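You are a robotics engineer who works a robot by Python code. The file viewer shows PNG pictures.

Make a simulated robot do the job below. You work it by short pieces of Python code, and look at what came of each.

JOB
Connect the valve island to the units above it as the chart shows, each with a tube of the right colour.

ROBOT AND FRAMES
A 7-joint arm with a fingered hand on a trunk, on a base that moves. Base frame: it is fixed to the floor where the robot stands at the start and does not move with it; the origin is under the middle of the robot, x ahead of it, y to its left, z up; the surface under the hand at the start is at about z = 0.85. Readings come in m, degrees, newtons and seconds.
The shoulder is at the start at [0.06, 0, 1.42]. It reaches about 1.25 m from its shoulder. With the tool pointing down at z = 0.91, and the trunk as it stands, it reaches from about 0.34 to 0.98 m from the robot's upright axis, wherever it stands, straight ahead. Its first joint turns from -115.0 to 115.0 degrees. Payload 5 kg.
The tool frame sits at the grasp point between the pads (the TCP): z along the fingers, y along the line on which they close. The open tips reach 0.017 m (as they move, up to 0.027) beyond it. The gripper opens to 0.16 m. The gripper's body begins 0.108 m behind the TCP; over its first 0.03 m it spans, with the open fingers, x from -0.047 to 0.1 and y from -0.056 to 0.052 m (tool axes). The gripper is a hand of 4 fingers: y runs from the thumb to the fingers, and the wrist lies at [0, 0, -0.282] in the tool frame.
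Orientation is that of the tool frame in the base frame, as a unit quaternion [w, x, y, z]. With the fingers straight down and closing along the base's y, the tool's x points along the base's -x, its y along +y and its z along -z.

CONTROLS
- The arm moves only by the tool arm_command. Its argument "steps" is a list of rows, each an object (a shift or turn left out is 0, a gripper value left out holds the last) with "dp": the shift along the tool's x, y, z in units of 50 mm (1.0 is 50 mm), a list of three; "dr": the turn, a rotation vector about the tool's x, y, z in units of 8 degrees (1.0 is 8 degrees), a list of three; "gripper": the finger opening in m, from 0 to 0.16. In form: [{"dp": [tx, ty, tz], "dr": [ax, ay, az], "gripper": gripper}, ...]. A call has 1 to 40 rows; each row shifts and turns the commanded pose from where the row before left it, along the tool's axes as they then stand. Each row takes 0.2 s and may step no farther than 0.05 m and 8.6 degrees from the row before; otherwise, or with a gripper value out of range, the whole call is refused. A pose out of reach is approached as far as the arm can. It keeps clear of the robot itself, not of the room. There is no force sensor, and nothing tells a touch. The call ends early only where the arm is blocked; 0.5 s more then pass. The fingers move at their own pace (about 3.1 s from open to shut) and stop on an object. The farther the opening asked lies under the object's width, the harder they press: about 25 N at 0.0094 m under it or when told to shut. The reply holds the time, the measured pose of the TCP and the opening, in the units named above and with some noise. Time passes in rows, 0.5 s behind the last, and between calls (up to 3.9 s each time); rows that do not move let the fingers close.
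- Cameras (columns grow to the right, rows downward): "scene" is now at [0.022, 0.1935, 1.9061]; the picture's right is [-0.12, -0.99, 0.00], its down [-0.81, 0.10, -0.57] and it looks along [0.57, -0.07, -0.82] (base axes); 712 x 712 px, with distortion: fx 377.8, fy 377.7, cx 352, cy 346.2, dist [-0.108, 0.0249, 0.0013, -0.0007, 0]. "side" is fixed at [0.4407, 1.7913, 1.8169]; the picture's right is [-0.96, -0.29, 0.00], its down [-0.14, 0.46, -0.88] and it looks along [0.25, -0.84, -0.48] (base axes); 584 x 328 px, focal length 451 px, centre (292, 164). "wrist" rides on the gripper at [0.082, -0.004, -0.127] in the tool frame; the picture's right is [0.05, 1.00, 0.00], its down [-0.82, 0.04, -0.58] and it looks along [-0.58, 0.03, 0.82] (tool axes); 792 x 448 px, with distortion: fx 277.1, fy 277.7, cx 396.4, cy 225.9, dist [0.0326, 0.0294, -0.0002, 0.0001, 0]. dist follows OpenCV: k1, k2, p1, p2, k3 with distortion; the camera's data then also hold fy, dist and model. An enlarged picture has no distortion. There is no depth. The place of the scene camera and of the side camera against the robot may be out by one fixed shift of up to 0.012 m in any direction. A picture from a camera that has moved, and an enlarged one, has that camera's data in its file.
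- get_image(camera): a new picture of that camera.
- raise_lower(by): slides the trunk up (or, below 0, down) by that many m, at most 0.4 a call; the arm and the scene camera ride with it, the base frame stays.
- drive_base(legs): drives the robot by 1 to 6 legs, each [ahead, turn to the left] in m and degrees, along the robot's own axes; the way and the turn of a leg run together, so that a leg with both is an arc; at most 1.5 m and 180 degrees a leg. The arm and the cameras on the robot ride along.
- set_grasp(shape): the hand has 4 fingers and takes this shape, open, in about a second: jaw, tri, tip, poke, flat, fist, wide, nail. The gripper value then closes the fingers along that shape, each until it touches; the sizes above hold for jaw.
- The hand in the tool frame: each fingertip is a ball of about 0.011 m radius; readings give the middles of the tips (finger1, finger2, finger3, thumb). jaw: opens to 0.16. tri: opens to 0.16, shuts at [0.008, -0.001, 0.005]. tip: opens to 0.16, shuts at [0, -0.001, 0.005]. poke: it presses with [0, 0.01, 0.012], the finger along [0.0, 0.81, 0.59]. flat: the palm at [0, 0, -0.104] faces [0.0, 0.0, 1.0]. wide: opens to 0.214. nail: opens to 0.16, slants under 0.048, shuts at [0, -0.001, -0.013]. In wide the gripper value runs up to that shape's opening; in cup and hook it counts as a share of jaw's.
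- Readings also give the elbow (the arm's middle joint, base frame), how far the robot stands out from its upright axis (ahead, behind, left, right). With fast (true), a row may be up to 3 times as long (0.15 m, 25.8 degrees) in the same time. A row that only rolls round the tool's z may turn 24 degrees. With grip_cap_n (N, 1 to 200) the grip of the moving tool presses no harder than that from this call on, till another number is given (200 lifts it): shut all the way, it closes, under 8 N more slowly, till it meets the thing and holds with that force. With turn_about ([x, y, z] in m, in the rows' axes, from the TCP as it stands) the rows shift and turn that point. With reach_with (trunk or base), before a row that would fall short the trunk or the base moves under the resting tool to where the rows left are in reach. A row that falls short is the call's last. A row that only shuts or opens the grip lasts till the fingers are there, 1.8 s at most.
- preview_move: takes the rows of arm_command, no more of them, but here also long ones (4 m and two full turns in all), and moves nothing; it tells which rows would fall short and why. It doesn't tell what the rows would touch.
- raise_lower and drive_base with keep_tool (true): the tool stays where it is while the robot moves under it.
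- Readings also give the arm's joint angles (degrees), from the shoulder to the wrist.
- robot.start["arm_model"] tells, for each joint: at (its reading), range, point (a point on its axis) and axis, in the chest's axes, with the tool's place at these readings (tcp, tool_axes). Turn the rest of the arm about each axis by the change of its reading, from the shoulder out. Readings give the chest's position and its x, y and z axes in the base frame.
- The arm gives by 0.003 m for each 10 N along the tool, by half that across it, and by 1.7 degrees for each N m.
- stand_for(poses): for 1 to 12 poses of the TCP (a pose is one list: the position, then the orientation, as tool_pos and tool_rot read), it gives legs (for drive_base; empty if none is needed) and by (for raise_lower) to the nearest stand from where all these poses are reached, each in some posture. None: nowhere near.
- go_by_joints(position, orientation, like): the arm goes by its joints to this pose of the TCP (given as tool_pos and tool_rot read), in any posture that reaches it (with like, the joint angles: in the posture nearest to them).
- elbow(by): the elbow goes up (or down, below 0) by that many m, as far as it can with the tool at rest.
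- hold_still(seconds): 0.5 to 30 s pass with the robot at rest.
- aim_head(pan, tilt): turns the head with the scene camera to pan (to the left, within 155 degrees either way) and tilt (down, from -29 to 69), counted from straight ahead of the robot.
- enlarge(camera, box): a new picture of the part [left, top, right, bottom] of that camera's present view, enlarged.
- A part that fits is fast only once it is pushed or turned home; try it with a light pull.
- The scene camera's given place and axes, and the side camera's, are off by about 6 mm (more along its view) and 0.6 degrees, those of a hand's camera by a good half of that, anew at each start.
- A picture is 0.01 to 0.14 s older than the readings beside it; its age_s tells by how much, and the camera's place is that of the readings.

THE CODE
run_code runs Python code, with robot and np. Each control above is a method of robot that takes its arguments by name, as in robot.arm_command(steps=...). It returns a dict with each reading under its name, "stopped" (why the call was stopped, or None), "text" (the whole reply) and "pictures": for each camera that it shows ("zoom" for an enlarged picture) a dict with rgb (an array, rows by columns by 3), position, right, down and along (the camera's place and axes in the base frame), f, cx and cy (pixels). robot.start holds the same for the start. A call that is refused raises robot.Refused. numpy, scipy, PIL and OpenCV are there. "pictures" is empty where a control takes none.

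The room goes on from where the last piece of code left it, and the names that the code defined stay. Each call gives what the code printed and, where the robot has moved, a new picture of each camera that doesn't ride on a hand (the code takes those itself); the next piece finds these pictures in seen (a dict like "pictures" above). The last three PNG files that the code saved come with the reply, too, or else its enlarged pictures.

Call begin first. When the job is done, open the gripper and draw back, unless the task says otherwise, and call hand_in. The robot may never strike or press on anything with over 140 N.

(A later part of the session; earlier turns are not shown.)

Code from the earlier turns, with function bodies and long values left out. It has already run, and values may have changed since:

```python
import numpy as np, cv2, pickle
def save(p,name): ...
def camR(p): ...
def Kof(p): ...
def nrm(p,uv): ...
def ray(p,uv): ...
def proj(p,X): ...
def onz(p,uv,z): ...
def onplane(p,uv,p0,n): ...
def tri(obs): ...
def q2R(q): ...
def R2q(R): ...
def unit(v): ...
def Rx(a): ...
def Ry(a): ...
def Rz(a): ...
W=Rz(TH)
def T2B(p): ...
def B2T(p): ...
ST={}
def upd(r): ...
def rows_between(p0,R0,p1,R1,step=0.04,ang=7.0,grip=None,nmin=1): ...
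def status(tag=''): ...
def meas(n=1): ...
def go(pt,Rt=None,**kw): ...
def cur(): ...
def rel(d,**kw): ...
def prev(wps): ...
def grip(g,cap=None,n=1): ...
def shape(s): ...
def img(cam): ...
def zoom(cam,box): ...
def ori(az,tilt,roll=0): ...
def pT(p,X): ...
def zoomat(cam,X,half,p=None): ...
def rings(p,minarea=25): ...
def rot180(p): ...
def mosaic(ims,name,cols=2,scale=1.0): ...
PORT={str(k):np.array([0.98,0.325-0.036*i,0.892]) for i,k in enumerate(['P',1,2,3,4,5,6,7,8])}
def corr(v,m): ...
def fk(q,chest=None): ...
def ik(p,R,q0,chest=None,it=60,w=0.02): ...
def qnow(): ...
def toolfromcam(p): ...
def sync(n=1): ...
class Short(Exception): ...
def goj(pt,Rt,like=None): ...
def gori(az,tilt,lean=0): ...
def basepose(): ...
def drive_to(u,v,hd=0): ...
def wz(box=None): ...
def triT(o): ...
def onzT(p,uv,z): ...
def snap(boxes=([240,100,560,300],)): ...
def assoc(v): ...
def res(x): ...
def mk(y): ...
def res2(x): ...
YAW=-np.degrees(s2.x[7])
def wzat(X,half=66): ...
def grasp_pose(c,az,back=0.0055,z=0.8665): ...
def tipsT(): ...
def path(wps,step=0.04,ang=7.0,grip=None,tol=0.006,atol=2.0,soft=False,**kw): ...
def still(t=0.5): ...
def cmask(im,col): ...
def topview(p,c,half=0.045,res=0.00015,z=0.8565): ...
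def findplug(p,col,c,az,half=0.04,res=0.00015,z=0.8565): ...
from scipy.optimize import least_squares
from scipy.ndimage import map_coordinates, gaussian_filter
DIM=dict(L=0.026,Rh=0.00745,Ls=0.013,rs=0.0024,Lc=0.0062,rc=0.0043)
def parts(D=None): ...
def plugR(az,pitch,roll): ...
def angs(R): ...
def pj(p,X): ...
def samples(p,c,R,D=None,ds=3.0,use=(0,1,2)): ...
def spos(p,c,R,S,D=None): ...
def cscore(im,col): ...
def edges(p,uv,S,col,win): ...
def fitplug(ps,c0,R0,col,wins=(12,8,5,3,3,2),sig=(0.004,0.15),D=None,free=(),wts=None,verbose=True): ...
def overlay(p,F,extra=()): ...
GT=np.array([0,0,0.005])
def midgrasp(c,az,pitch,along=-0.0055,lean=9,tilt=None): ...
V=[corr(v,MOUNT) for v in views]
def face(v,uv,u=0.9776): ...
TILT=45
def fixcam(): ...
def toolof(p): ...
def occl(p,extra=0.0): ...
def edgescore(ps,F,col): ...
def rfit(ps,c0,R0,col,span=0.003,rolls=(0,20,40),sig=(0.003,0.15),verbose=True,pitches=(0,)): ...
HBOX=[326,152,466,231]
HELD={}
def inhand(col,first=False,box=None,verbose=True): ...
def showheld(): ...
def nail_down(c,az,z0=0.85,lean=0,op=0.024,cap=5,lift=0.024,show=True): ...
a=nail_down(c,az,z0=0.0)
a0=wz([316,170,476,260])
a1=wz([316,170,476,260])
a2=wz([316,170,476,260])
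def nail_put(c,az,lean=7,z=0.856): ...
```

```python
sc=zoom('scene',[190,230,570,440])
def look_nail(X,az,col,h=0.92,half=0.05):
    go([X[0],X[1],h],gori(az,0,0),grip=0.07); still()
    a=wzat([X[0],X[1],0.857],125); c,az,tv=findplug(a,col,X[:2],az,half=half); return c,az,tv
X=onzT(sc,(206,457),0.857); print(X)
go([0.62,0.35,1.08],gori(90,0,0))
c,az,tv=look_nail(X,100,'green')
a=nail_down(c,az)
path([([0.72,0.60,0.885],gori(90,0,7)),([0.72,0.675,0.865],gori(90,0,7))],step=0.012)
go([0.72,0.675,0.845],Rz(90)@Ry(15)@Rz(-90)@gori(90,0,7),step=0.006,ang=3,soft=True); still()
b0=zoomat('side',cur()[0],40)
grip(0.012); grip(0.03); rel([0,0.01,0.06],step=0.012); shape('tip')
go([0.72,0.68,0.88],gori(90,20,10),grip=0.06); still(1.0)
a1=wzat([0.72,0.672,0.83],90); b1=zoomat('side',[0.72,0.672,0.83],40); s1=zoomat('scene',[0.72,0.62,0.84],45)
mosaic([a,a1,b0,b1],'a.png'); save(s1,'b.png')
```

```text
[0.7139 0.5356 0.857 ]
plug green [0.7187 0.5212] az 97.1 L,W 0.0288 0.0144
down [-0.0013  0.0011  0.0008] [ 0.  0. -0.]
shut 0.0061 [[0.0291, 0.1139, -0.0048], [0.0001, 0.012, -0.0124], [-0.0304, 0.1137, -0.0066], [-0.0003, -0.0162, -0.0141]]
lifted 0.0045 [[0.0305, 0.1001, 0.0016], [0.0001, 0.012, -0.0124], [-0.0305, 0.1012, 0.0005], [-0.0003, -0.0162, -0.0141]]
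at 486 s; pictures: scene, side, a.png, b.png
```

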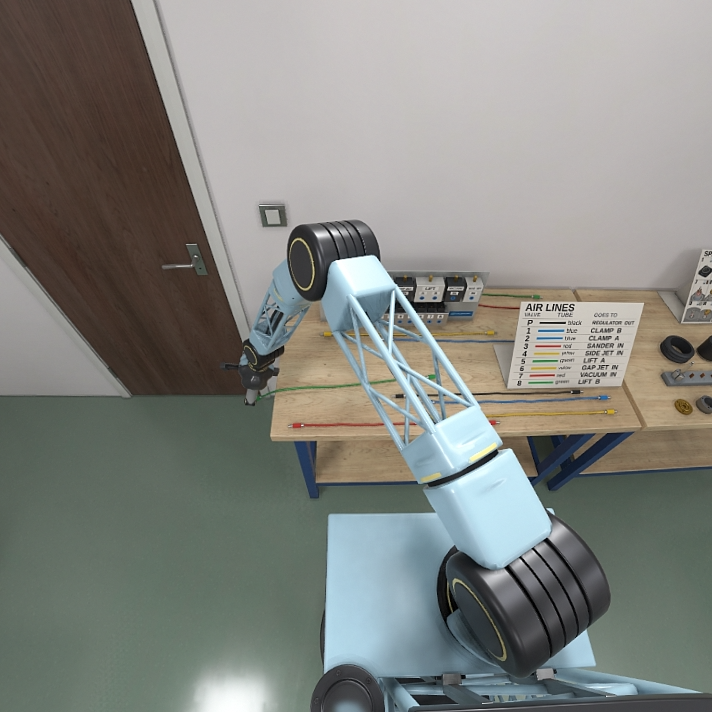

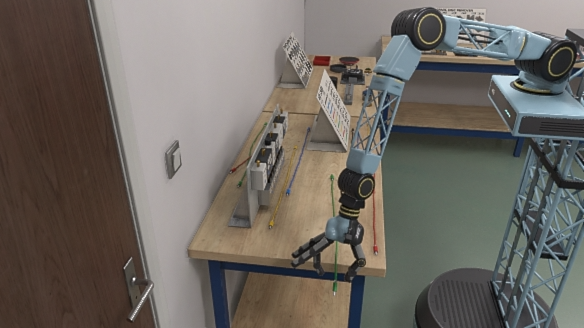

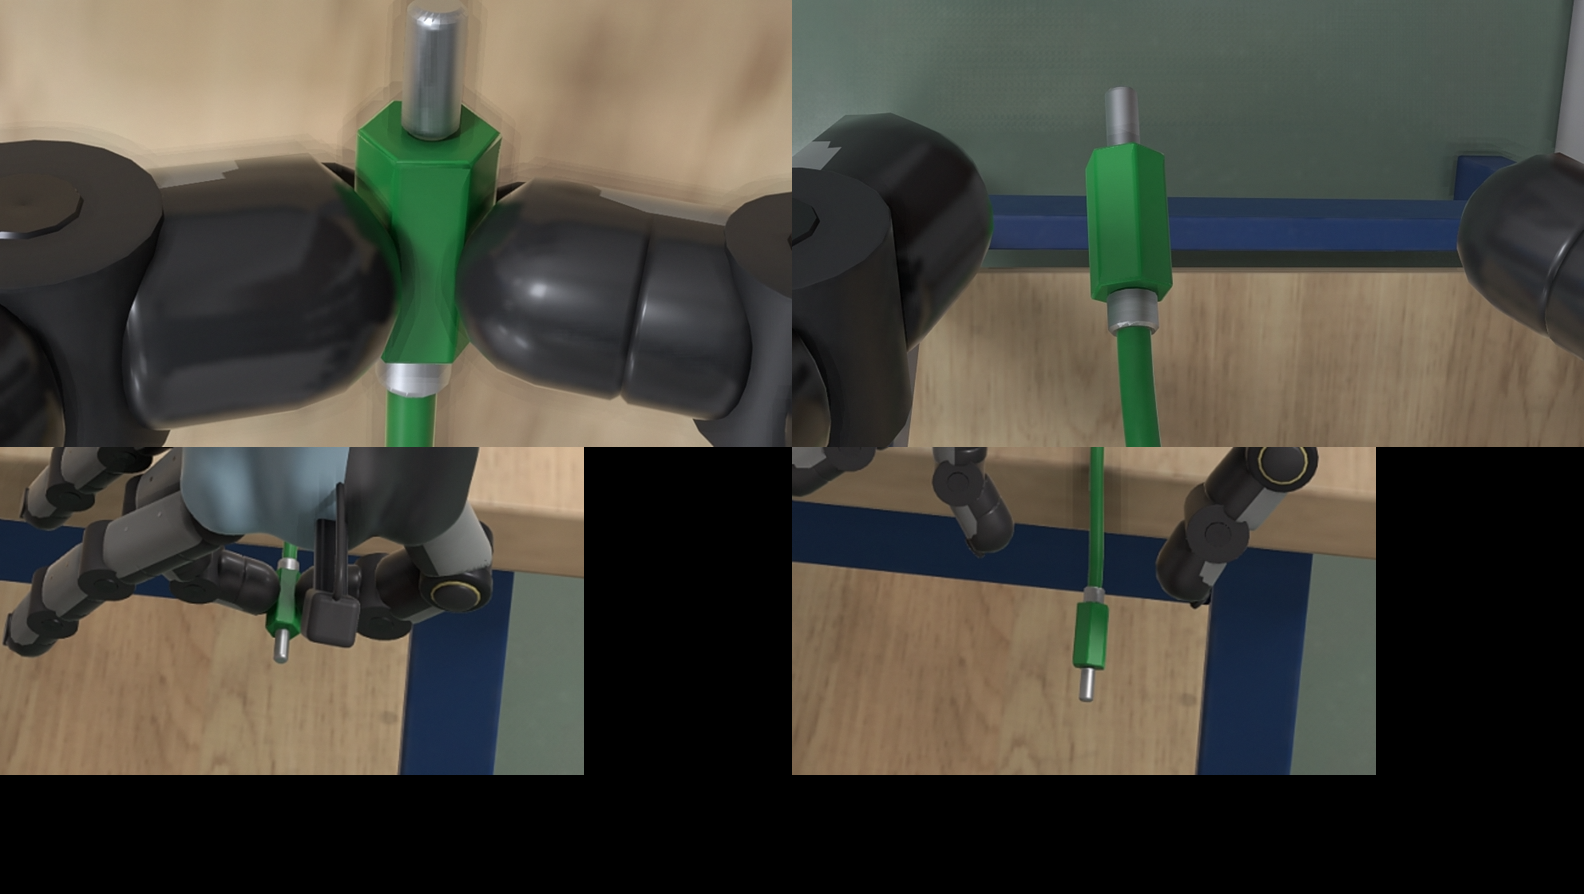

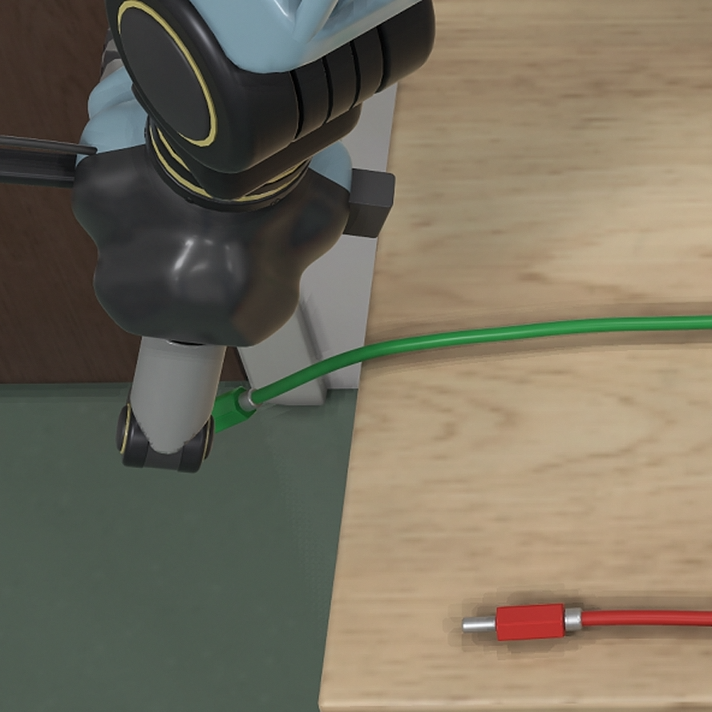

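```python
lib8=r'''
def blob(p,col,X,maxd=0.035):
    ppm=p['f']/np.linalg.norm(T2B(X)-p['position']); m=cmask(cv2.GaussianBlur(p['rgb'],(0,0),1.0),col).astype(np.uint8)
    if 'occ' in p: m[p['occ']>0]=0
    m=cv2.morphologyEx(m,cv2.MORPH_CLOSE,np.ones((5,5),np.uint8)); k=int(0.0088*ppm)|1
    m=cv2.morphologyEx(m,cv2.MORPH_OPEN,cv2.getStructuringElement(cv2.MORPH_ELLIPSE,(k,k)))
    n,lab,stt,cen=cv2.connectedComponentsWithStats(m); x0=pj(p,np.array([X]))[0]; best=None
    for i in range(1,n):
        A=stt[i,4]/ppm**2; d=np.linalg.norm(cen[i]-x0)/ppm
        if 1.3e-4<A<6.5e-4 and d<maxd and (best is None or d<best[0]): best=(d,i)
    if best is None: return None
    ys,xs=np.nonzero(lab==best[1]); w,v=np.linalg.eigh(np.cov(np.c_[xs,ys].T))
    return cen[best[1]],v[:,1]
def twoview(ps,col,X,d0):
    B=[blob(p,col,X) for p in ps]
    if any(b is None for b in B): print('blob missing',B); return None
    c,e=tri([(p,b[0]) for p,b in zip(ps,B)]); c=B2T(c)
    N=np.array([unit(np.cross(ray(p,b[0]-40*b[1])[1],ray(p,b[0]+40*b[1])[1])) for p,b in zip(ps,B)])@W
    d=np.linalg.svd(N)[2][-1]; d*=np.sign(d@d0)
    print('twoview c',c,e,'d',d); return c,d
def frame_d(d,up):
    """plug frame with x=d and z as near as can be to up"""
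    d=unit(d); z=unit(np.array(up)-d*(d@np.array(up))); return np.array([d,np.cross(z,d),z]).T
def rollof(Rf,R):
    M=Rf.T@R; return (np.degrees(np.arctan2(M[2,1],M[1,1]))+30)%60-30
def hold_pose(c,Rf,lean,along=-0.006,tilt=None,off=0.0):
    """tool pose for a pad grip; Rf: plug frame (x stem, z up); off: stand-off along the leaned up direction"""
    Rl=Rf@Rx(-lean); R=Rl@ori(0,TILT if tilt is None else tilt,0)
    return np.array(c)+Rf[:,0]*along+Rl[:,2]*off-R@GT,R
def survey(X,Rf,col,leans=(0,30),off=0.03,tilt=50,half=100):
    ps=[]
    for l in leans:
        p,R=hold_pose(X,Rf,l,off=off,tilt=tilt); go(p,R,grip=0.075,step=0.02); still(); ps.append(occl(wzat(X,half),0.002))
    return ps
def fithang(ps,col,X,Rf):
    r=twoview(ps,col,X,Rf[:,0])
    if r is None: return None
    c,d=r; R0=frame_d(d,Rf[:,2]); cands=[]
    for rl in (0,15,30,45):
        F=fitplug(ps,c,R0@Rx(rl),col,wins=(12,9,7,5,4,4),sig=(0.0015,0.15),verbose=False); F['sc']=edgescore(ps,F,col); cands.append(F)
    F=max(cands,key=lambda f:f['sc']); F['Rf']=frame_d(F['R'][:,0],Rf[:,2]); F['roll']=rollof(F['Rf'],F['R'])
    print('hang c',F['c'],'az,pitch',angs(F['R'])[:2].round(1),'roll',round(F['roll'],1),'n',F['n'],F['inl'],[(round(rollof(F['Rf'],f['R'])),round(float(f['sc']),2)) for f in cands])
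    return F
'''
open('lib8.py','w').write(lib8); exec(lib8)
X=np.array([0.712,0.668,0.815]); Rf=plugR(95,-42,0)
ps=survey(X,Rf,'green'); status()
F=fithang(ps,'green',X,Rf)
mosaic([overlay(p,F) for p in ps] if F else ps,'a.png')
```

```text
T [0.6925 0.6798 0.844 ] z [ 0.305  0.228 -0.925] x [-0.461  0.885  0.066] open 0.0746 q [-45.4, 72.7, -4.5, 88.9, -21.7, -4.2, 39.2] t 489.9
twoview c [0.7131 0.6695 0.8146] [0.0, 0.0] d [-0.0064  0.824  -0.5666]
hang c [0.713  0.6691 0.8154] az,pitch [ 89.9 -35.7] roll -22.2 n 391 350 [(17, 0.29), (17, 0.29), (-22, 0.34), (-22, 0.34)]
at 490 s; pictures: scene, side, a.png
```

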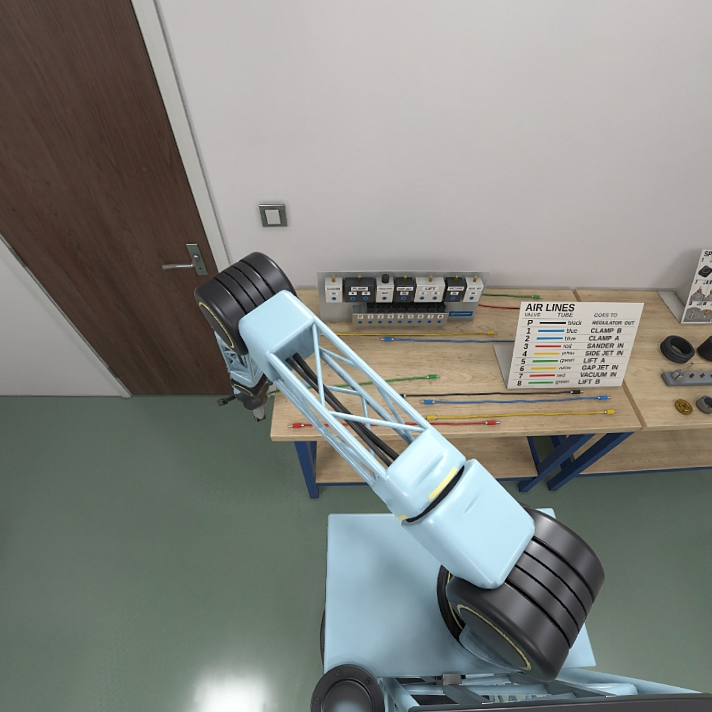

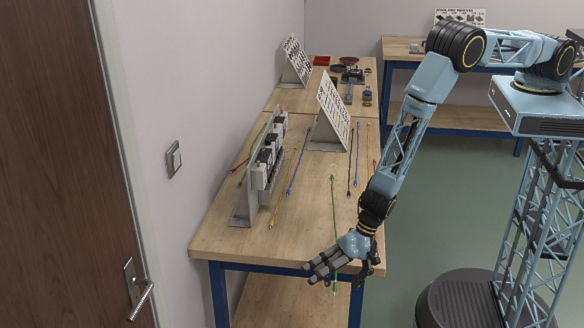

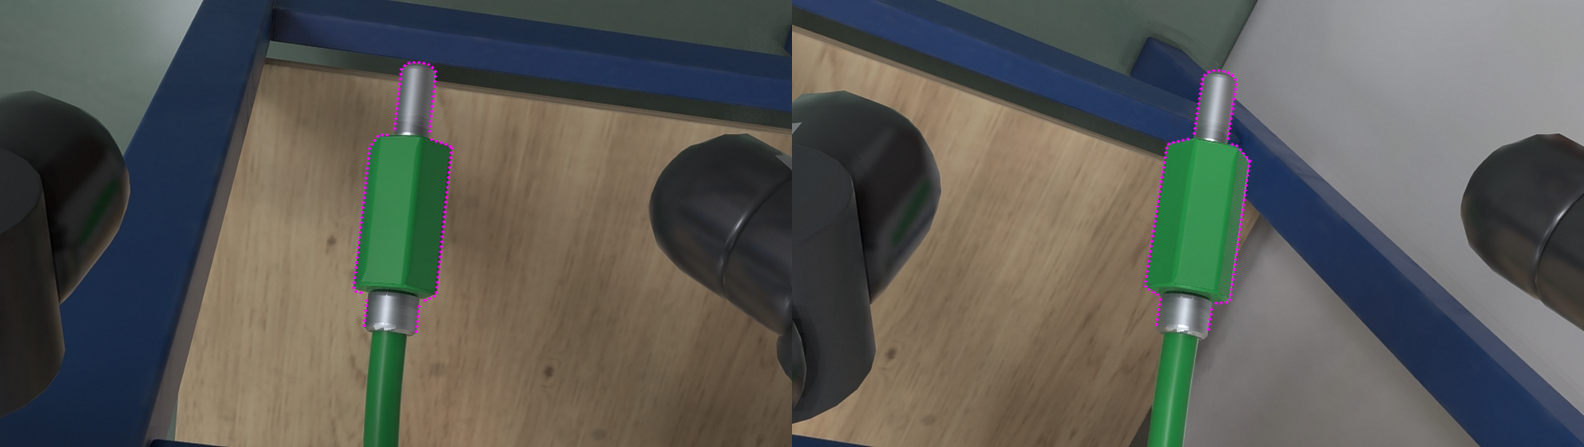

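```python
lib9=r'''
def handmodel(g=0.011,sq=1.0,nail=False):
    S=[]
    def cap(nm,a,b,r,n=4):
        for t in np.linspace(0,1,n): S.append((nm,np.array(a)*(1-t)+np.array(b)*t,r))
    yt=0.0098+g/2; yh=-0.0118-g/2
    if nail:
        cap('f2',[0,yt,-0.012],[0,yt+0.027,-0.018],0.011); cap('f2m',[0,yt+0.027,-0.018],[0,yt+0.05,-0.05],0.012); cap('f2p',[0,yt+0.05,-0.05],[0,0.04,-0.108],0.013)
        cap('th',[0,yh,-0.014],[0,yh-0.025,-0.017],0.0135); cap('thm',[0,yh-0.025,-0.017],[0,yh-0.055,-0.045],0.0145); cap('thp',[0,yh-0.055,-0.045],[0,-0.035,-0.11],0.016)
    else:
        cap('f2',[0,yt,0.006],[0,yt+0.018,-0.015],0.0105); cap('f2m',[0,yt+0.018,-0.015],[0,yt+0.027,-0.054],0.012); cap('f2p',[0,yt+0.027,-0.054],[0,0.04,-0.108],0.013)
        cap('f2n',[-0.003,yt+0.005,0.018],[0.003,yt+0.005,0.018],0.003,2)
        cap('th',[0,yh,0.004],[0,yh-0.015,-0.016],0.013); cap('thm',[0,yh-0.015,-0.016],[0,yh-0.043,-0.044],0.0145); cap('thp',[0,yh-0.043,-0.044],[0,-0.035,-0.11],0.016)
        cap('thn',[-0.003,yh-0.006,0.018],[0.003,yh-0.006,0.018],0.003,2)
    for nm,x in (('f1',0.03),('f3',-0.03)):
        tip=np.array([x,0.125,-0.015])*(1-sq)+np.array([x,0.095,0.004])*sq
        cap(nm,tip,tip+[0,-0.014,-0.024],0.0118,3); cap(nm+'p',tip+[0,-0.014,-0.024],[x,0.04,-0.108],0.013,6)
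    for x in (-0.027,0,0.027):
        for y in (-0.034,0,0.032): cap('palm',[x,y,-0.125],[x,y,-0.15],0.021,2)
    cap('cam',[0.05,-0.004,-0.14],[0.083,-0.004,-0.13],0.012,2); S.append(('cam',np.array([0.085,-0.004,-0.13]),0.019))
    cap('neck',[0,0,-0.17],[0,0,-0.23],0.04,3); S.append(('wrist',np.array([0,0,-0.282]),0.062))
    return [s[0] for s in S],np.array([s[1] for s in S]),np.array([s[2] for s in S])
BOX=dict(top=([0.559,-0.585,0.81],[1.2,0.604,0.85]),apron=([0.60,-0.54,0.73],[1.17,0.56,0.81]),leg=([0.60,0.51,0],[0.66,0.56,0.81]),
  island=([0.9774,0.005,0.867],[1.025,0.343,0.942]),sol=([0.982,0.017,0.94],[1.025,0.296,0.958]),units=([0.9774,-0.091,0.996],[1.025,0.439,1.078]),
  brass=([0.997,-0.07,1.07],[1.007,0.415,1.093]),knob=([0.991,0.228,1.07],[1.013,0.25,1.092]),plate=([1.025,-0.106,0.85],[1.031,0.472,1.092]),foot=([1.025,-0.106,0.85],[1.11,0.472,0.856]),wall=([1.208,-2,0],[1.4,2,3]))
CH=dict(v0=-0.578,v1=-0.158)
DONE={}
def envdist(X):
    out={}
    for k,(a,b) in BOX.items():
        q=np.maximum(np.array(a)-X,X-np.array(b)); out[k]=np.linalg.norm(np.maximum(q,0),axis=1)+np.minimum(q.max(1),0)
    if CH:
        dv=np.maximum(np.maximum(CH['v0']-X[:,1],X[:,1]-CH['v1']),0); Tq=np.array([[0.706,0.85],[0.858,1.115],[0.90,0.85]]); P=X[:,[0,2]]; d=np.full(len(X),9.); ins=np.ones(len(X),bool)
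        for i in range(3):
            a,b=Tq[i],Tq[(i+1)%3]; t=np.clip((P-a)@(b-a)/((b-a)@(b-a)),0,1); d=np.minimum(d,np.linalg.norm(P-a-t[:,None]*(b-a),axis=1)); ins&=((b-a)[0]*(P-a)[:,1]-(b-a)[1]*(P-a)[:,0])<0
        out['chart']=np.hypot(np.where(ins,0,d),dv)
    for k in DONE:
        P=PORT[k]; du=np.maximum(P[0]-0.027-X[:,0],0); rr=np.maximum(np.hypot(X[:,1]-P[1],X[:,2]-P[2])-0.0074,0); out['plug'+k]=np.hypot(du,rr)
    return out
def clear(p,R,g=0.011,sq=1.0,nail=False,top=3,skip=()):
    nm,C,r=handmodel(g,sq,nail); X=np.array(p)+C@R.T; res=[]
    for k,d in envdist(X).items():
        if k in skip: continue
        i=int(np.argmin(d-r)); res.append((round(float((d-r)[i])*1000,1),k,nm[i]))
    return sorted(res)[:top]
def ins_pose(k,lean,depth=0.014,along=-0.006,tilt=None):
    Rf=plugR(YAW,0,0); c=PORT[k]+Rf[:,0]*(depth-0.014-0.0129)
    return hold_pose(c,Rf,lean,along=along,tilt=tilt)
'''
open('lib9.py','w').write(lib9); exec(lib9)
for lean in (-7.8,52.2):
    p,R=hold_pose(F['c'],F['Rf'],lean,tilt=50); print(lean,clear(p,R,0.026,0),clear(p,R,0.011,1))
for k,prevk,leans in (('8',None,(0,10,20)),('7','8',(20,25,30)),('6','7',(20,30,40)),('4','5',(30,36,42,48)),('P','1',(36,42,48)),('SIDE',None,(0,10)),('VAC','SIDE',(0,10,40)),('LA','LB',(36,42,48)),('CB','REG',(42,48,55))):
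    DONE.clear()
    if prevk: DONE[prevk]=1
    for tl in (38,50,60):
        print(k,tl,[(l,min(clear(*ins_pose(k,l,tilt=tl),sq=0.6)[0],clear(*ins_pose(k,l,tilt=tl),sq=1)[0])) for l in leans])
DONE.clear()
```

```text
-7.8 [(2.2, 'top', 'f3p'), (54.0, 'apron', 'f3'), (92.2, 'leg', 'thm')] [(4.3, 'top', 'f3p'), (55.5, 'apron', 'f3p'), (93.0, 'leg', 'thm')]
52.2 [(-12.1, 'top', 'thp'), (35.6, 'apron', 'thp'), (35.6, 'leg', 'thp')] [(-9.7, 'top', 'thp'), (39.4, 'apron', 'thp'), (39.4, 'leg', 'thp')]
8 38 [(0, (5.7, 'island', 'thn')), (10, (5.7, 'island', 'thn')), (20, (5.7, 'island', 'thn'))]
8 50 [(0, (4.2, 'island', 'thn')), (10, (4.2, 'island', 'thn')), (20, (4.2, 'island', 'thn'))]
8 60 [(0, (3.3, 'island', 'thn')), (10, (3.3, 'island', 'thn')), (20, (3.3, 'island', 'thn'))]
7 38 [(20, (3.2, 'plug8', 'f2n')), (25, (2.4, 'plug8', 'f2n')), (30, (2.0, 'plug8', 'f2n'))]
7 50 [(20, (2.6, 'plug8', 'f2')), (25, (2.8, 'plug8', 'f2n')), (30, (2.8, 'plug8', 'f2n'))]
7 60 [(20, (1.9, 'plug8', 'f2')), (25, (3.2, 'island', 'thn')), (30, (3.2, 'island', 'thn'))]
6 38 [(20, (-11.1, 'sol', 'f1')), (30, (-10.9, 'sol', 'f1')), (40, (0.4, 'sol', 'f1'))]
6 50 [(20, (-6.6, 'sol', 'f1')), (30, (-5.0, 'sol', 'f1')), (40, (0.9, 'units', 'f1'))]
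6 60 [(20, (-2.2, 'sol', 'f1')), (30, (-0.1, 'sol', 'f1')), (40, (3.1, 'island', 'thn'))]
4 38 [(30, (-11.1, 'sol', 'f1')), (36, (-4.0, 'sol', 'f1')), (42, (-0.5, 'units', 'f1')), (48, (-6.6, 'units', 'f1'))]
4 50 [(30, (-5.2, 'sol', 'f1')), (36, (0.6, 'sol', 'f1')), (42, (-1.0, 'units', 'f1')), (48, (-4.9, 'units', 'f1'))]
4 60 [(30, (-0.2, 'sol', 'f1')), (36, (2.9, 'island', 'thn')), (42, (1.8, 'units', 'f1')), (48, (-0.4, 'units', 'f1'))]
P 38 [(36, (-4.0, 'sol', 'f1')), (42, (-0.5, 'units', 'f1')), (48, (-6.6, 'units', 'f1'))]
P 50 [(36, (0.4, 'sol', 'f1')), (42, (-1.2, 'units', 'f1')), (48, (-5.3, 'units', 'f1'))]
P 60 [(36, (2.5, 'island', 'thn')), (42, (1.5, 'units', 'f1')), (48, (-0.7, 'units', 'f1'))]
SIDE 38 [(0, (5.9, 'units', 'thn')), (10, (5.9, 'units', 'thn'))]
SIDE 50 [(0, (4.4, 'units', 'thn')), (10, (4.4, 'units', 'thn'))]
SIDE 60 [(0, (3.5, 'units', 'thn')), (10, (3.5, 'units', 'thn'))]
VAC 38 [(0, (-11.6, 'units', 'f1')), (10, (-15.4, 'units', 'f1')), (40, (0.4, 'units', 'f1'))]
VAC 50 [(0, (-10.9, 'units', 'f1')), (10, (-10.9, 'units', 'f1')), (40, (3.7, 'units', 'f1'))]
VAC 60 [(0, (-6.5, 'units', 'f1')), (10, (-6.5, 'units', 'f1')), (40, (3.4, 'units', 'thn'))]
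LA 38 [(36, (-4.0, 'units', 'f1')), (42, (2.4, 'units', 'f1')), (48, (4.5, 'brass', 'f1'))]
LA 50 [(36, (-0.5, 'units', 'f1')), (42, (4.0, 'units', 'f2n')), (48, (4.0, 'units', 'f2n'))]
LA 60 [(36, (2.7, 'units', 'f1')), (42, (3.1, 'units', 'thn')), (48, (3.2, 'units', 'f2n'))]
CB 38 [(42, (-2.7, 'knob', 'f1')), (48, (-0.7, 'knob', 'f1')), (55, (5.0, 'units', 'f2n'))]
CB 50 [(42, (2.2, 'knob', 'f1')), (48, (3.5, 'units', 'f2n')), (55, (3.5, 'units', 'f2n'))]
CB 60 [(42, (2.6, 'units', 'thn')), (48, (2.7, 'units', 'f2n')), (55, (2.6, 'units', 'f2n'))]
at 490 s; pictures: none, as the robot has not moved
```

```python
TILT=55
for lean in (-7.8,-3,0,5):
    p,R=hold_pose(F['c'],F['Rf'],lean); print(lean,clear(p,R,0.026,0,top=1),clear(p,R,0.011,1,top=1))
lean=0
p0,R=hold_pose(F['c'],F['Rf'],lean,off=0.02); p,R=hold_pose(F['c'],F['Rf'],lean)
go(p0,R,grip=0.03,step=0.02); go(p,R,step=0.006); still()
def relpose(F,p):
    tp,tR=toolof(p); M=ori(0,TILT,0)@tR.T; return (M@(F['c']-tp)-ori(0,TILT,0)@GT)*1000,angs(M@F['R'])
a0=occl(wz(HBOX)); F0=fitplug([a0],F['c'],F['R'],'green',wins=(14,10,6,4,3),sig=(0.0015,0.03)); print(relpose(F0,a0), relpose(F,a0))
tp,tR=toolof(a0); HELD['c']=tR.T@(F0['c']-tp); HELD['R']=tR.T@F0['R']
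r=grip(0.0,cap=5,n=2); print(r['opening'],r['fingertips'],r['clock'])
a1,F1=inhand('green',first=True)
path([(p+[0,0,0.05],gori(90,35,5)),([0.76,0.56,0.90],gori(80,TILT,15))],step=0.02); print(ST['r']['clock'])
a2,F2=inhand('green')
still(3.0); a3,F3=inhand('green'); print(ST['r']['fingertips'],ST['r']['clock'])
mosaic([overlay(a0,F0),overlay(a1,F1),overlay(a2,F2),overlay(a3,F3)],'a.png')
```

```text
-7.8 [(-1.7, 'top', 'f3p')] [(1.5, 'top', 'f3p')]
-3 [(4.8, 'top', 'f3p')] [(5.1, 'top', 'f3p')]
0 [(8.9, 'top', 'f3p')] [(7.5, 'top', 'f3p')]
5 [(17.1, 'top', 'f3p')] [(12.3, 'top', 'f3p')]
fit c [0.7134 0.6694 0.8134] az,pitch,roll [ 89.8 -36.4 -23.3] n 285 inl 0.98 rms 0.4
(array([ 6.9621, -2.0176, -1.9482]), array([ -0.0034,  -0.9054, -19.9449])) (array([ 5.5762, -1.6936, -0.4317]), array([  0.0072,  -0.2263, -22.2921]))
0.0078 [[0.0295, 0.1071, -0.0016], [-0.0004, 0.0144, 0.0056], [-0.0301, 0.1108, -0.0041], [-0.0001, -0.0175, 0.0039]] 495.1
held: rel. to grasp point (along,left,up) mm [ 7.07  1.08 -4.14] yaw,pitch,roll [  2.9  -2.  -19.3] open 0.0078
   score 0.24 n 185 170
497.4
held: rel. to grasp point (along,left,up) mm [ 7.1   1.19 -4.15] yaw,pitch,roll [  2.4  -0.5 -18.6] open 0.0079
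   score 0.25 n 171 168
held: rel. to grasp point (along,left,up) mm [ 7.12  1.19 -4.19] yaw,pitch,roll [  2.4  -0.6 -18.6] open 0.0079
   score 0.26 n 171 165
[[0.0301, 0.0995, 0.0025], [-0.0006, 0.0141, 0.0061], [-0.0301, 0.1049, -0.0008], [-0.0001, -0.0175, 0.0039]] 500.9
at 501 s; pictures: scene, side, a.png
```

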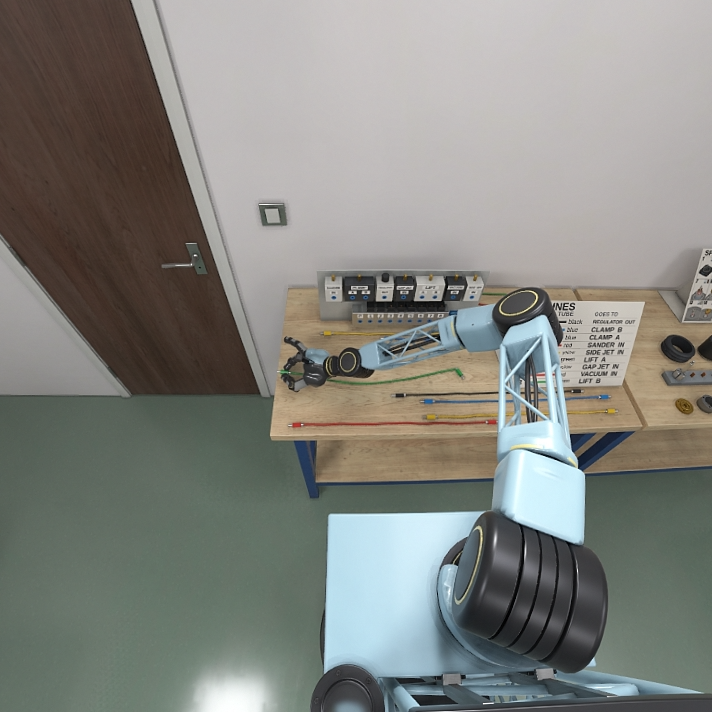

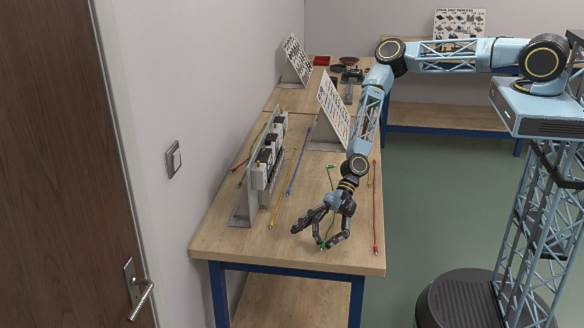

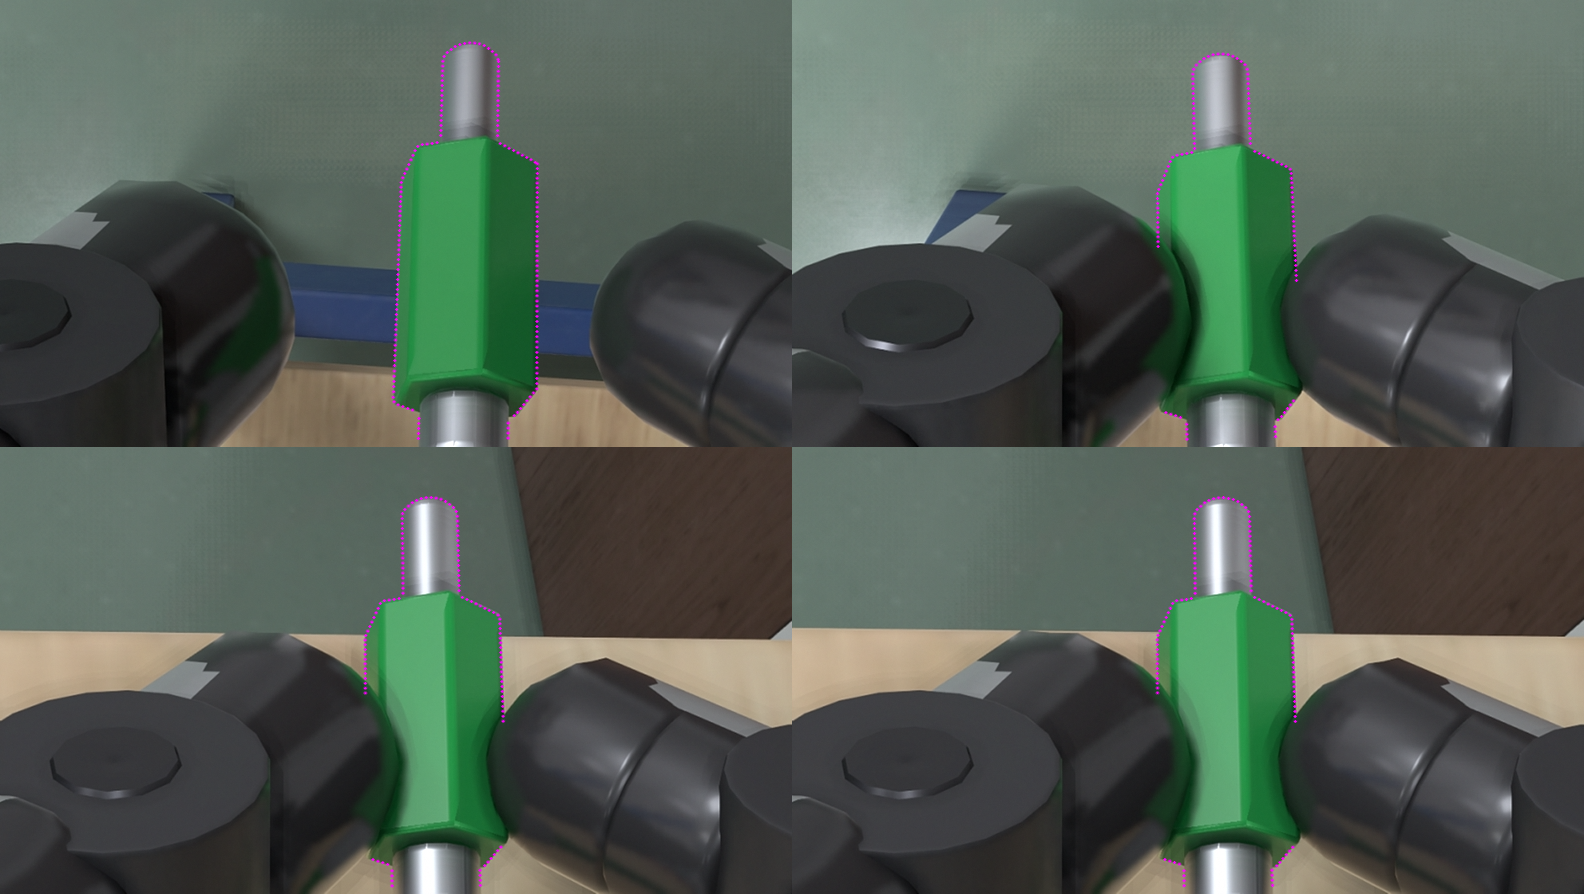

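```python
lib10=r'''
RR=[0.008]
def ringpts(k,r,n=72):
    a=np.arange(n)*2*np.pi/n; Rf=plugR(YAW,0,0)
    return PORT[k]+np.outer(np.cos(a),Rf[:,1])*r+np.outer(np.sin(a),Rf[:,2])*r
def shifted(p,d):
    q=dict(p); q['position']=np.array(p['position'])+T2B(d); return q
def plugmask(p,F,grow=5):
    m=np.zeros(p['rgb'].shape[:2],np.uint8)
    for a in parts():
        uv=pj(p,F['c']+a@F['R'].T); cv2.fillConvexPoly(m,cv2.convexHull(uv.round().astype(np.int32)),1)
    return cv2.dilate(m,np.ones((2*grow+1,2*grow+1),np.uint8))
def ringfit(p,keys=None,mask=None,freer=False,sig=0.0015,wins=(22,12,6,3,2),verbose=True,d0=None):
    """shift of the camera (table frame) that puts the model rings on the pictured ones"""
    if '_f' not in p: p['_f']=gaussian_filter(p['rgb'].astype(float),(0.7,0.7,0))
    H,Wd=p['rgb'].shape[:2]; d=np.zeros(3) if d0 is None else np.array(d0,float); r=RR[0]
    keys=[k for k in (keys or PORT) if k not in DONE]; bl=(p['_f'][...,2]-p['_f'][...,0])
    for win in wins:
        q=shifted(p,d); K=[];I=[];N=[];E=[]
        for k in keys:
            if (T2B(PORT[k])-q['position'])@q['along']<0.05: continue
            uv=pj(q,ringpts(k,r)); t=np.roll(uv,-1,0)-np.roll(uv,1,0); n=np.c_[t[:,1],-t[:,0]]; n/=np.linalg.norm(n,axis=1)[:,None]; n*=np.sign(((uv-uv.mean(0))*n).sum(1))[:,None]
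            ok=(uv[:,0]>8)&(uv[:,0]<Wd-9)&(uv[:,1]>8)&(uv[:,1]<H-9)
            if ok.sum()<12: continue
            w_=max(2,win*min(1,p['f']/1200)); tt=np.arange(-w_-1.5,w_+1.51,0.5); pr=map_coordinates(bl,[uv[:,1:2]+n[:,1:2]*tt,uv[:,0:1]+n[:,0:1]*tt],order=1,mode='nearest')
            sc=np.maximum(pr[:,:-6]-pr[:,6:],0); i=np.clip(sc.argmax(1),1,sc.shape[1]-2); j=np.arange(len(i)); a,b,c_=sc[j,i-1],sc[j,i],sc[j,i+1]; den=a-2*b+c_
            off=tt[3:-3][i]+0.5*np.where(den<-1e-9,np.clip(0.5*(a-c_)/np.minimum(den,-1e-9),-1,1),0); e=uv+n*off[:,None]; ok&=b>18
            for m in (mask,p.get('occ')):
                if m is not None: ok&=m[np.clip(e[:,1].astype(int),0,H-1),np.clip(e[:,0].astype(int),0,Wd-1)]==0
            if ok.sum()>=8: K.append(k); I.append(ok); N.append(n[ok]); E.append(e[ok])
        if not K: print('no rings'); return None
        def f(x):
            q=shifted(p,d+x[:3]); rr=r+(x[3] if freer else 0)
            return np.concatenate([((pj(q,ringpts(k,rr)[ok])-e)*n).sum(1) for k,ok,n,e in zip(K,I,N,E)]+[(d+x[:3])/sig,[x[3]*1e3]])
        s=least_squares(f,np.zeros(4),x_scale=0.001,loss='cauchy',f_scale=max(0.6,win/4),max_nfev=15); d=d+s.x[:3]; r+=s.x[3] if freer else 0
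    res=s.fun[:-4]; inl=np.abs(res)<1.2
    if verbose: print('rings',K,'shift mm',(d*1000).round(2),'n',len(res),'inl',inl.sum(),'rms',round(float(np.sqrt(np.mean(res[inl]**2))),2),('r %.5f'%r) if freer else '')
    return d,r,K,int(inl.sum())
def overlay2(p,F,keys):
    im=overlay(p,F) if F else p['rgb'].copy()
    for k in keys:
        for x,y in pj(p,ringpts(k,RR[0],36)): cv2.circle(im,(int(round(x*8)),int(round(y*8))),6,(0,255,255),-1,cv2.LINE_AA,3)
    return im
'''
open('lib10.py','w').write(lib10); exec(lib10)
rs=[ringfit(v,freer=True)[1] for v in V]; RR[0]=float(np.median(rs[2:])); print(RR)
for v in (V[8],V[9]):
    ringfit(v)
    for k in (['P','1','2'] if v is V[8] else ['4','5','6']): ringfit(v,[k])
```

```text
rings ['P', '1', '2', '3', '4', '5', '6', '7', '8', 'SAN', 'CA', 'CB', 'REG', 'GAP', 'LA', 'LB'] shift mm [-0.16  0.25 -0.23] n 1152 inl 1152 rms 0.22 r 0.00785
rings ['P', '1', '2', '3', '4', '5', '6', '7', '8', 'CA', 'CB', 'REG', 'GAP', 'LA', 'LB'] shift mm [-0.49 -0.53  0.92] n 1037 inl 1037 rms 0.2 r 0.00785
rings ['P', '1', '2', '3', '4', '5', '6', '7', '8', 'CA', 'CB', 'REG', 'GAP', 'LA', 'LB'] shift mm [ 0.27  0.39 -0.1 ] n 995 inl 995 rms 0.23 r 0.00789
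rings ['2', '3', '4', '5', '6', '7', '8', 'LA', 'LB'] shift mm [ 0.7  -0.41  0.01] n 640 inl 640 rms 0.19 r 0.00787
rings ['4', '5', '6', '7', '8', 'LA', 'LB', 'VAC', 'SIDE'] shift mm [-0.41  0.45  0.41] n 648 inl 648 rms 0.3 r 0.00788
rings ['P', '1', '2', '3', '4', 'SAN', 'CA', 'CB', 'REG'] shift mm [-0.37 -0.55  0.83] n 648 inl 648 rms 0.39 r 0.00794
rings ['P', '1', '2', '3', '4', '5', '6', '7', 'REG', 'GAP', 'LA'] shift mm [ 0.4  -0.26 -0.65] n 750 inl 750 rms 0.19 r 0.00787
rings ['P', '1', '2', '3', '4', '5', '6', '7', '8', 'CB', 'REG', 'GAP', 'LA', 'LB'] shift mm [ 0.03 -0.05  0.07] n 823 inl 817 rms 0.36 r 0.00789
rings ['P', '1', '2', '3', '4', '5', '6'] shift mm [0.25 0.51 0.15] n 462 inl 462 rms 0.17 r 0.00791
rings ['4', '5', '6', '7', '8'] shift mm [0.53 0.   0.05] n 360 inl 360 rms 0.15 r 0.00793
[0.00788960528612942]
rings ['P', '1', '2', '3', '4', '5', '6'] shift mm [0.26 0.51 0.15] n 462 inl 462 rms 0.17 
rings ['P'] shift mm [ 0.68  0.38 -0.53] n 72 inl 72 rms 0.13 
rings ['1'] shift mm [ 0.58  0.27 -0.35] n 72 inl 72 rms 0.16 
rings ['2'] shift mm [0.35 0.43 0.01] n 72 inl 72 rms 0.12 
rings ['4', '5', '6', '7', '8'] shift mm [ 0.55 -0.    0.  ] n 360 inl 360 rms 0.18 
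rings ['4'] shift mm [ 0.97  0.15 -0.54] n 72 inl 72 rms 0.12 
rings ['5'] shift mm [ 0.99  0.02 -0.59] n 72 inl 72 rms 0.16 
rings ['6'] shift mm [ 1.   -0.13 -0.63] n 72 inl 72 rms 0.15
at 501 s; pictures: none, as the robot has not moved
```

```python
src=open('lib10.py').read().replace("e=uv+n*off[:,None]; ok&=b>18","e=uv+n*(off[:,None]+0.45); ok&=b>18")
src+=r'''
TIPL=DIM['L']/2+DIM['Ls']
def aim(k,lean,gap,dv=0,dz=0):
    """tool pose that puts the held plug's tip gap in front of port k"""
    dT=HELD['R'][:,0]; lf=unit(np.array([0,-1,0])-dT*(dT@[0,-1,0])); Bt=np.array([dT,lf,np.cross(dT,lf)]).T
    Rf=plugR(YAW,0,0); R=Rf@Rx(-lean)@Bt.T
    return PORT[k]-Rf[:,0]*gap+np.array([0,dv,dz])-R@(HELD['c']+dT*TIPL),R
WBOX=[250,70,550,240]
def lookport(k,col,box=None,wide=True,refit=True):
    """returns picture, plug fit (ring-corrected), tip offset from the port, camera shift"""
    if refit: p,F=inhand(col,box=box or PBOX)
    else:
        p=occl(wz(box or PBOX)); tp,tR=toolof(p); F=dict(c=tp+tR@HELD['c'],R=tR@HELD['R'])
    d0=None
    if wide:
        w=occl(wz(WBOX),0.002); r=ringfit(w,mask=plugmask(w,F))
        if r is not None: d0=r[0]
    r=ringfit(p,mask=plugmask(p,F,7),d0=d0,wins=(22,12,6,3,2) if d0 is None else (8,5,3,2),verbose=True)
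    d=d0 if d0 is not None else (r[0] if r is not None else np.zeros(3))
    q=shifted(p,d); G=dict(c=F['c']+d,R=F['R']); off=G['c']+G['R'][:,0]*TIPL-PORT[k]
    print('tip - port (u,v,z) mm',(off*1000).round(2),'az,pitch',(angs(G['R'])[:2]-[YAW,0]).round(1),'t',ST['r']['clock'])
    return q,G,off,d
PBOX=[318,138,482,231]
'''
open('lib10.py','w').write(src); exec(src)
p,R=aim('8',8,0.03); print(clear(p,R,sq=0.8))
path([([0.80,0.45,0.96],gori(55,TILT,15)),([0.84,0.22,0.96],gori(15,TILT,12)),(p+[-0.02,0,0.01],R)],step=0.03); status()
a,F=inhand('green')
p,R=aim('8',8,0.004); go(p,R,step=0.015); still()
q,G,off,d=lookport('8','green')
sd=zoomat('side',PORT['8']+[-0.015,0.03,0],24)
mosaic([overlay2(q,G,['8','7']),overlay2(sd,G,['8','7','6','5','4']),wz(WBOX)],'a.png')
```

```text
[(28.9, 'top', 'f3'), (47.9, 'island', 'thn'), (67.3, 'units', 'f1')]
 T [0.8866 0.029  0.9093] z [ 0.822 -0.115 -0.557] x [0.567 0.086 0.819] open 0.0079 q [43.5, 85.0, 38.4, 102.6, -0.3, -50.9, 32.3] t 505.4
held: rel. to grasp point (along,left,up) mm [ 7.33  0.77 -5.89] yaw,pitch,roll [ -1.6  -6.5 -19.1] open 0.0079
   score 0.28 n 180 171
held: rel. to grasp point (along,left,up) mm [ 7.52  2.01 -6.23] yaw,pitch,roll [ -2.9  -7.4 -13.3] open 0.005
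   score 0.02 n 19 11
rings ['6', '7', '8'] shift mm [ 1.21 -0.62  0.01] n 205 inl 205 rms 0.44 
rings ['7', '8'] shift mm [ 1.33 -0.63 -0.11] n 122 inl 120 rms 0.52 
tip - port (u,v,z) mm [-6.43  0.23 -1.99] az,pitch [-1.3 -0.7] t 507.8
at 508 s; pictures: scene, side, a.png
```

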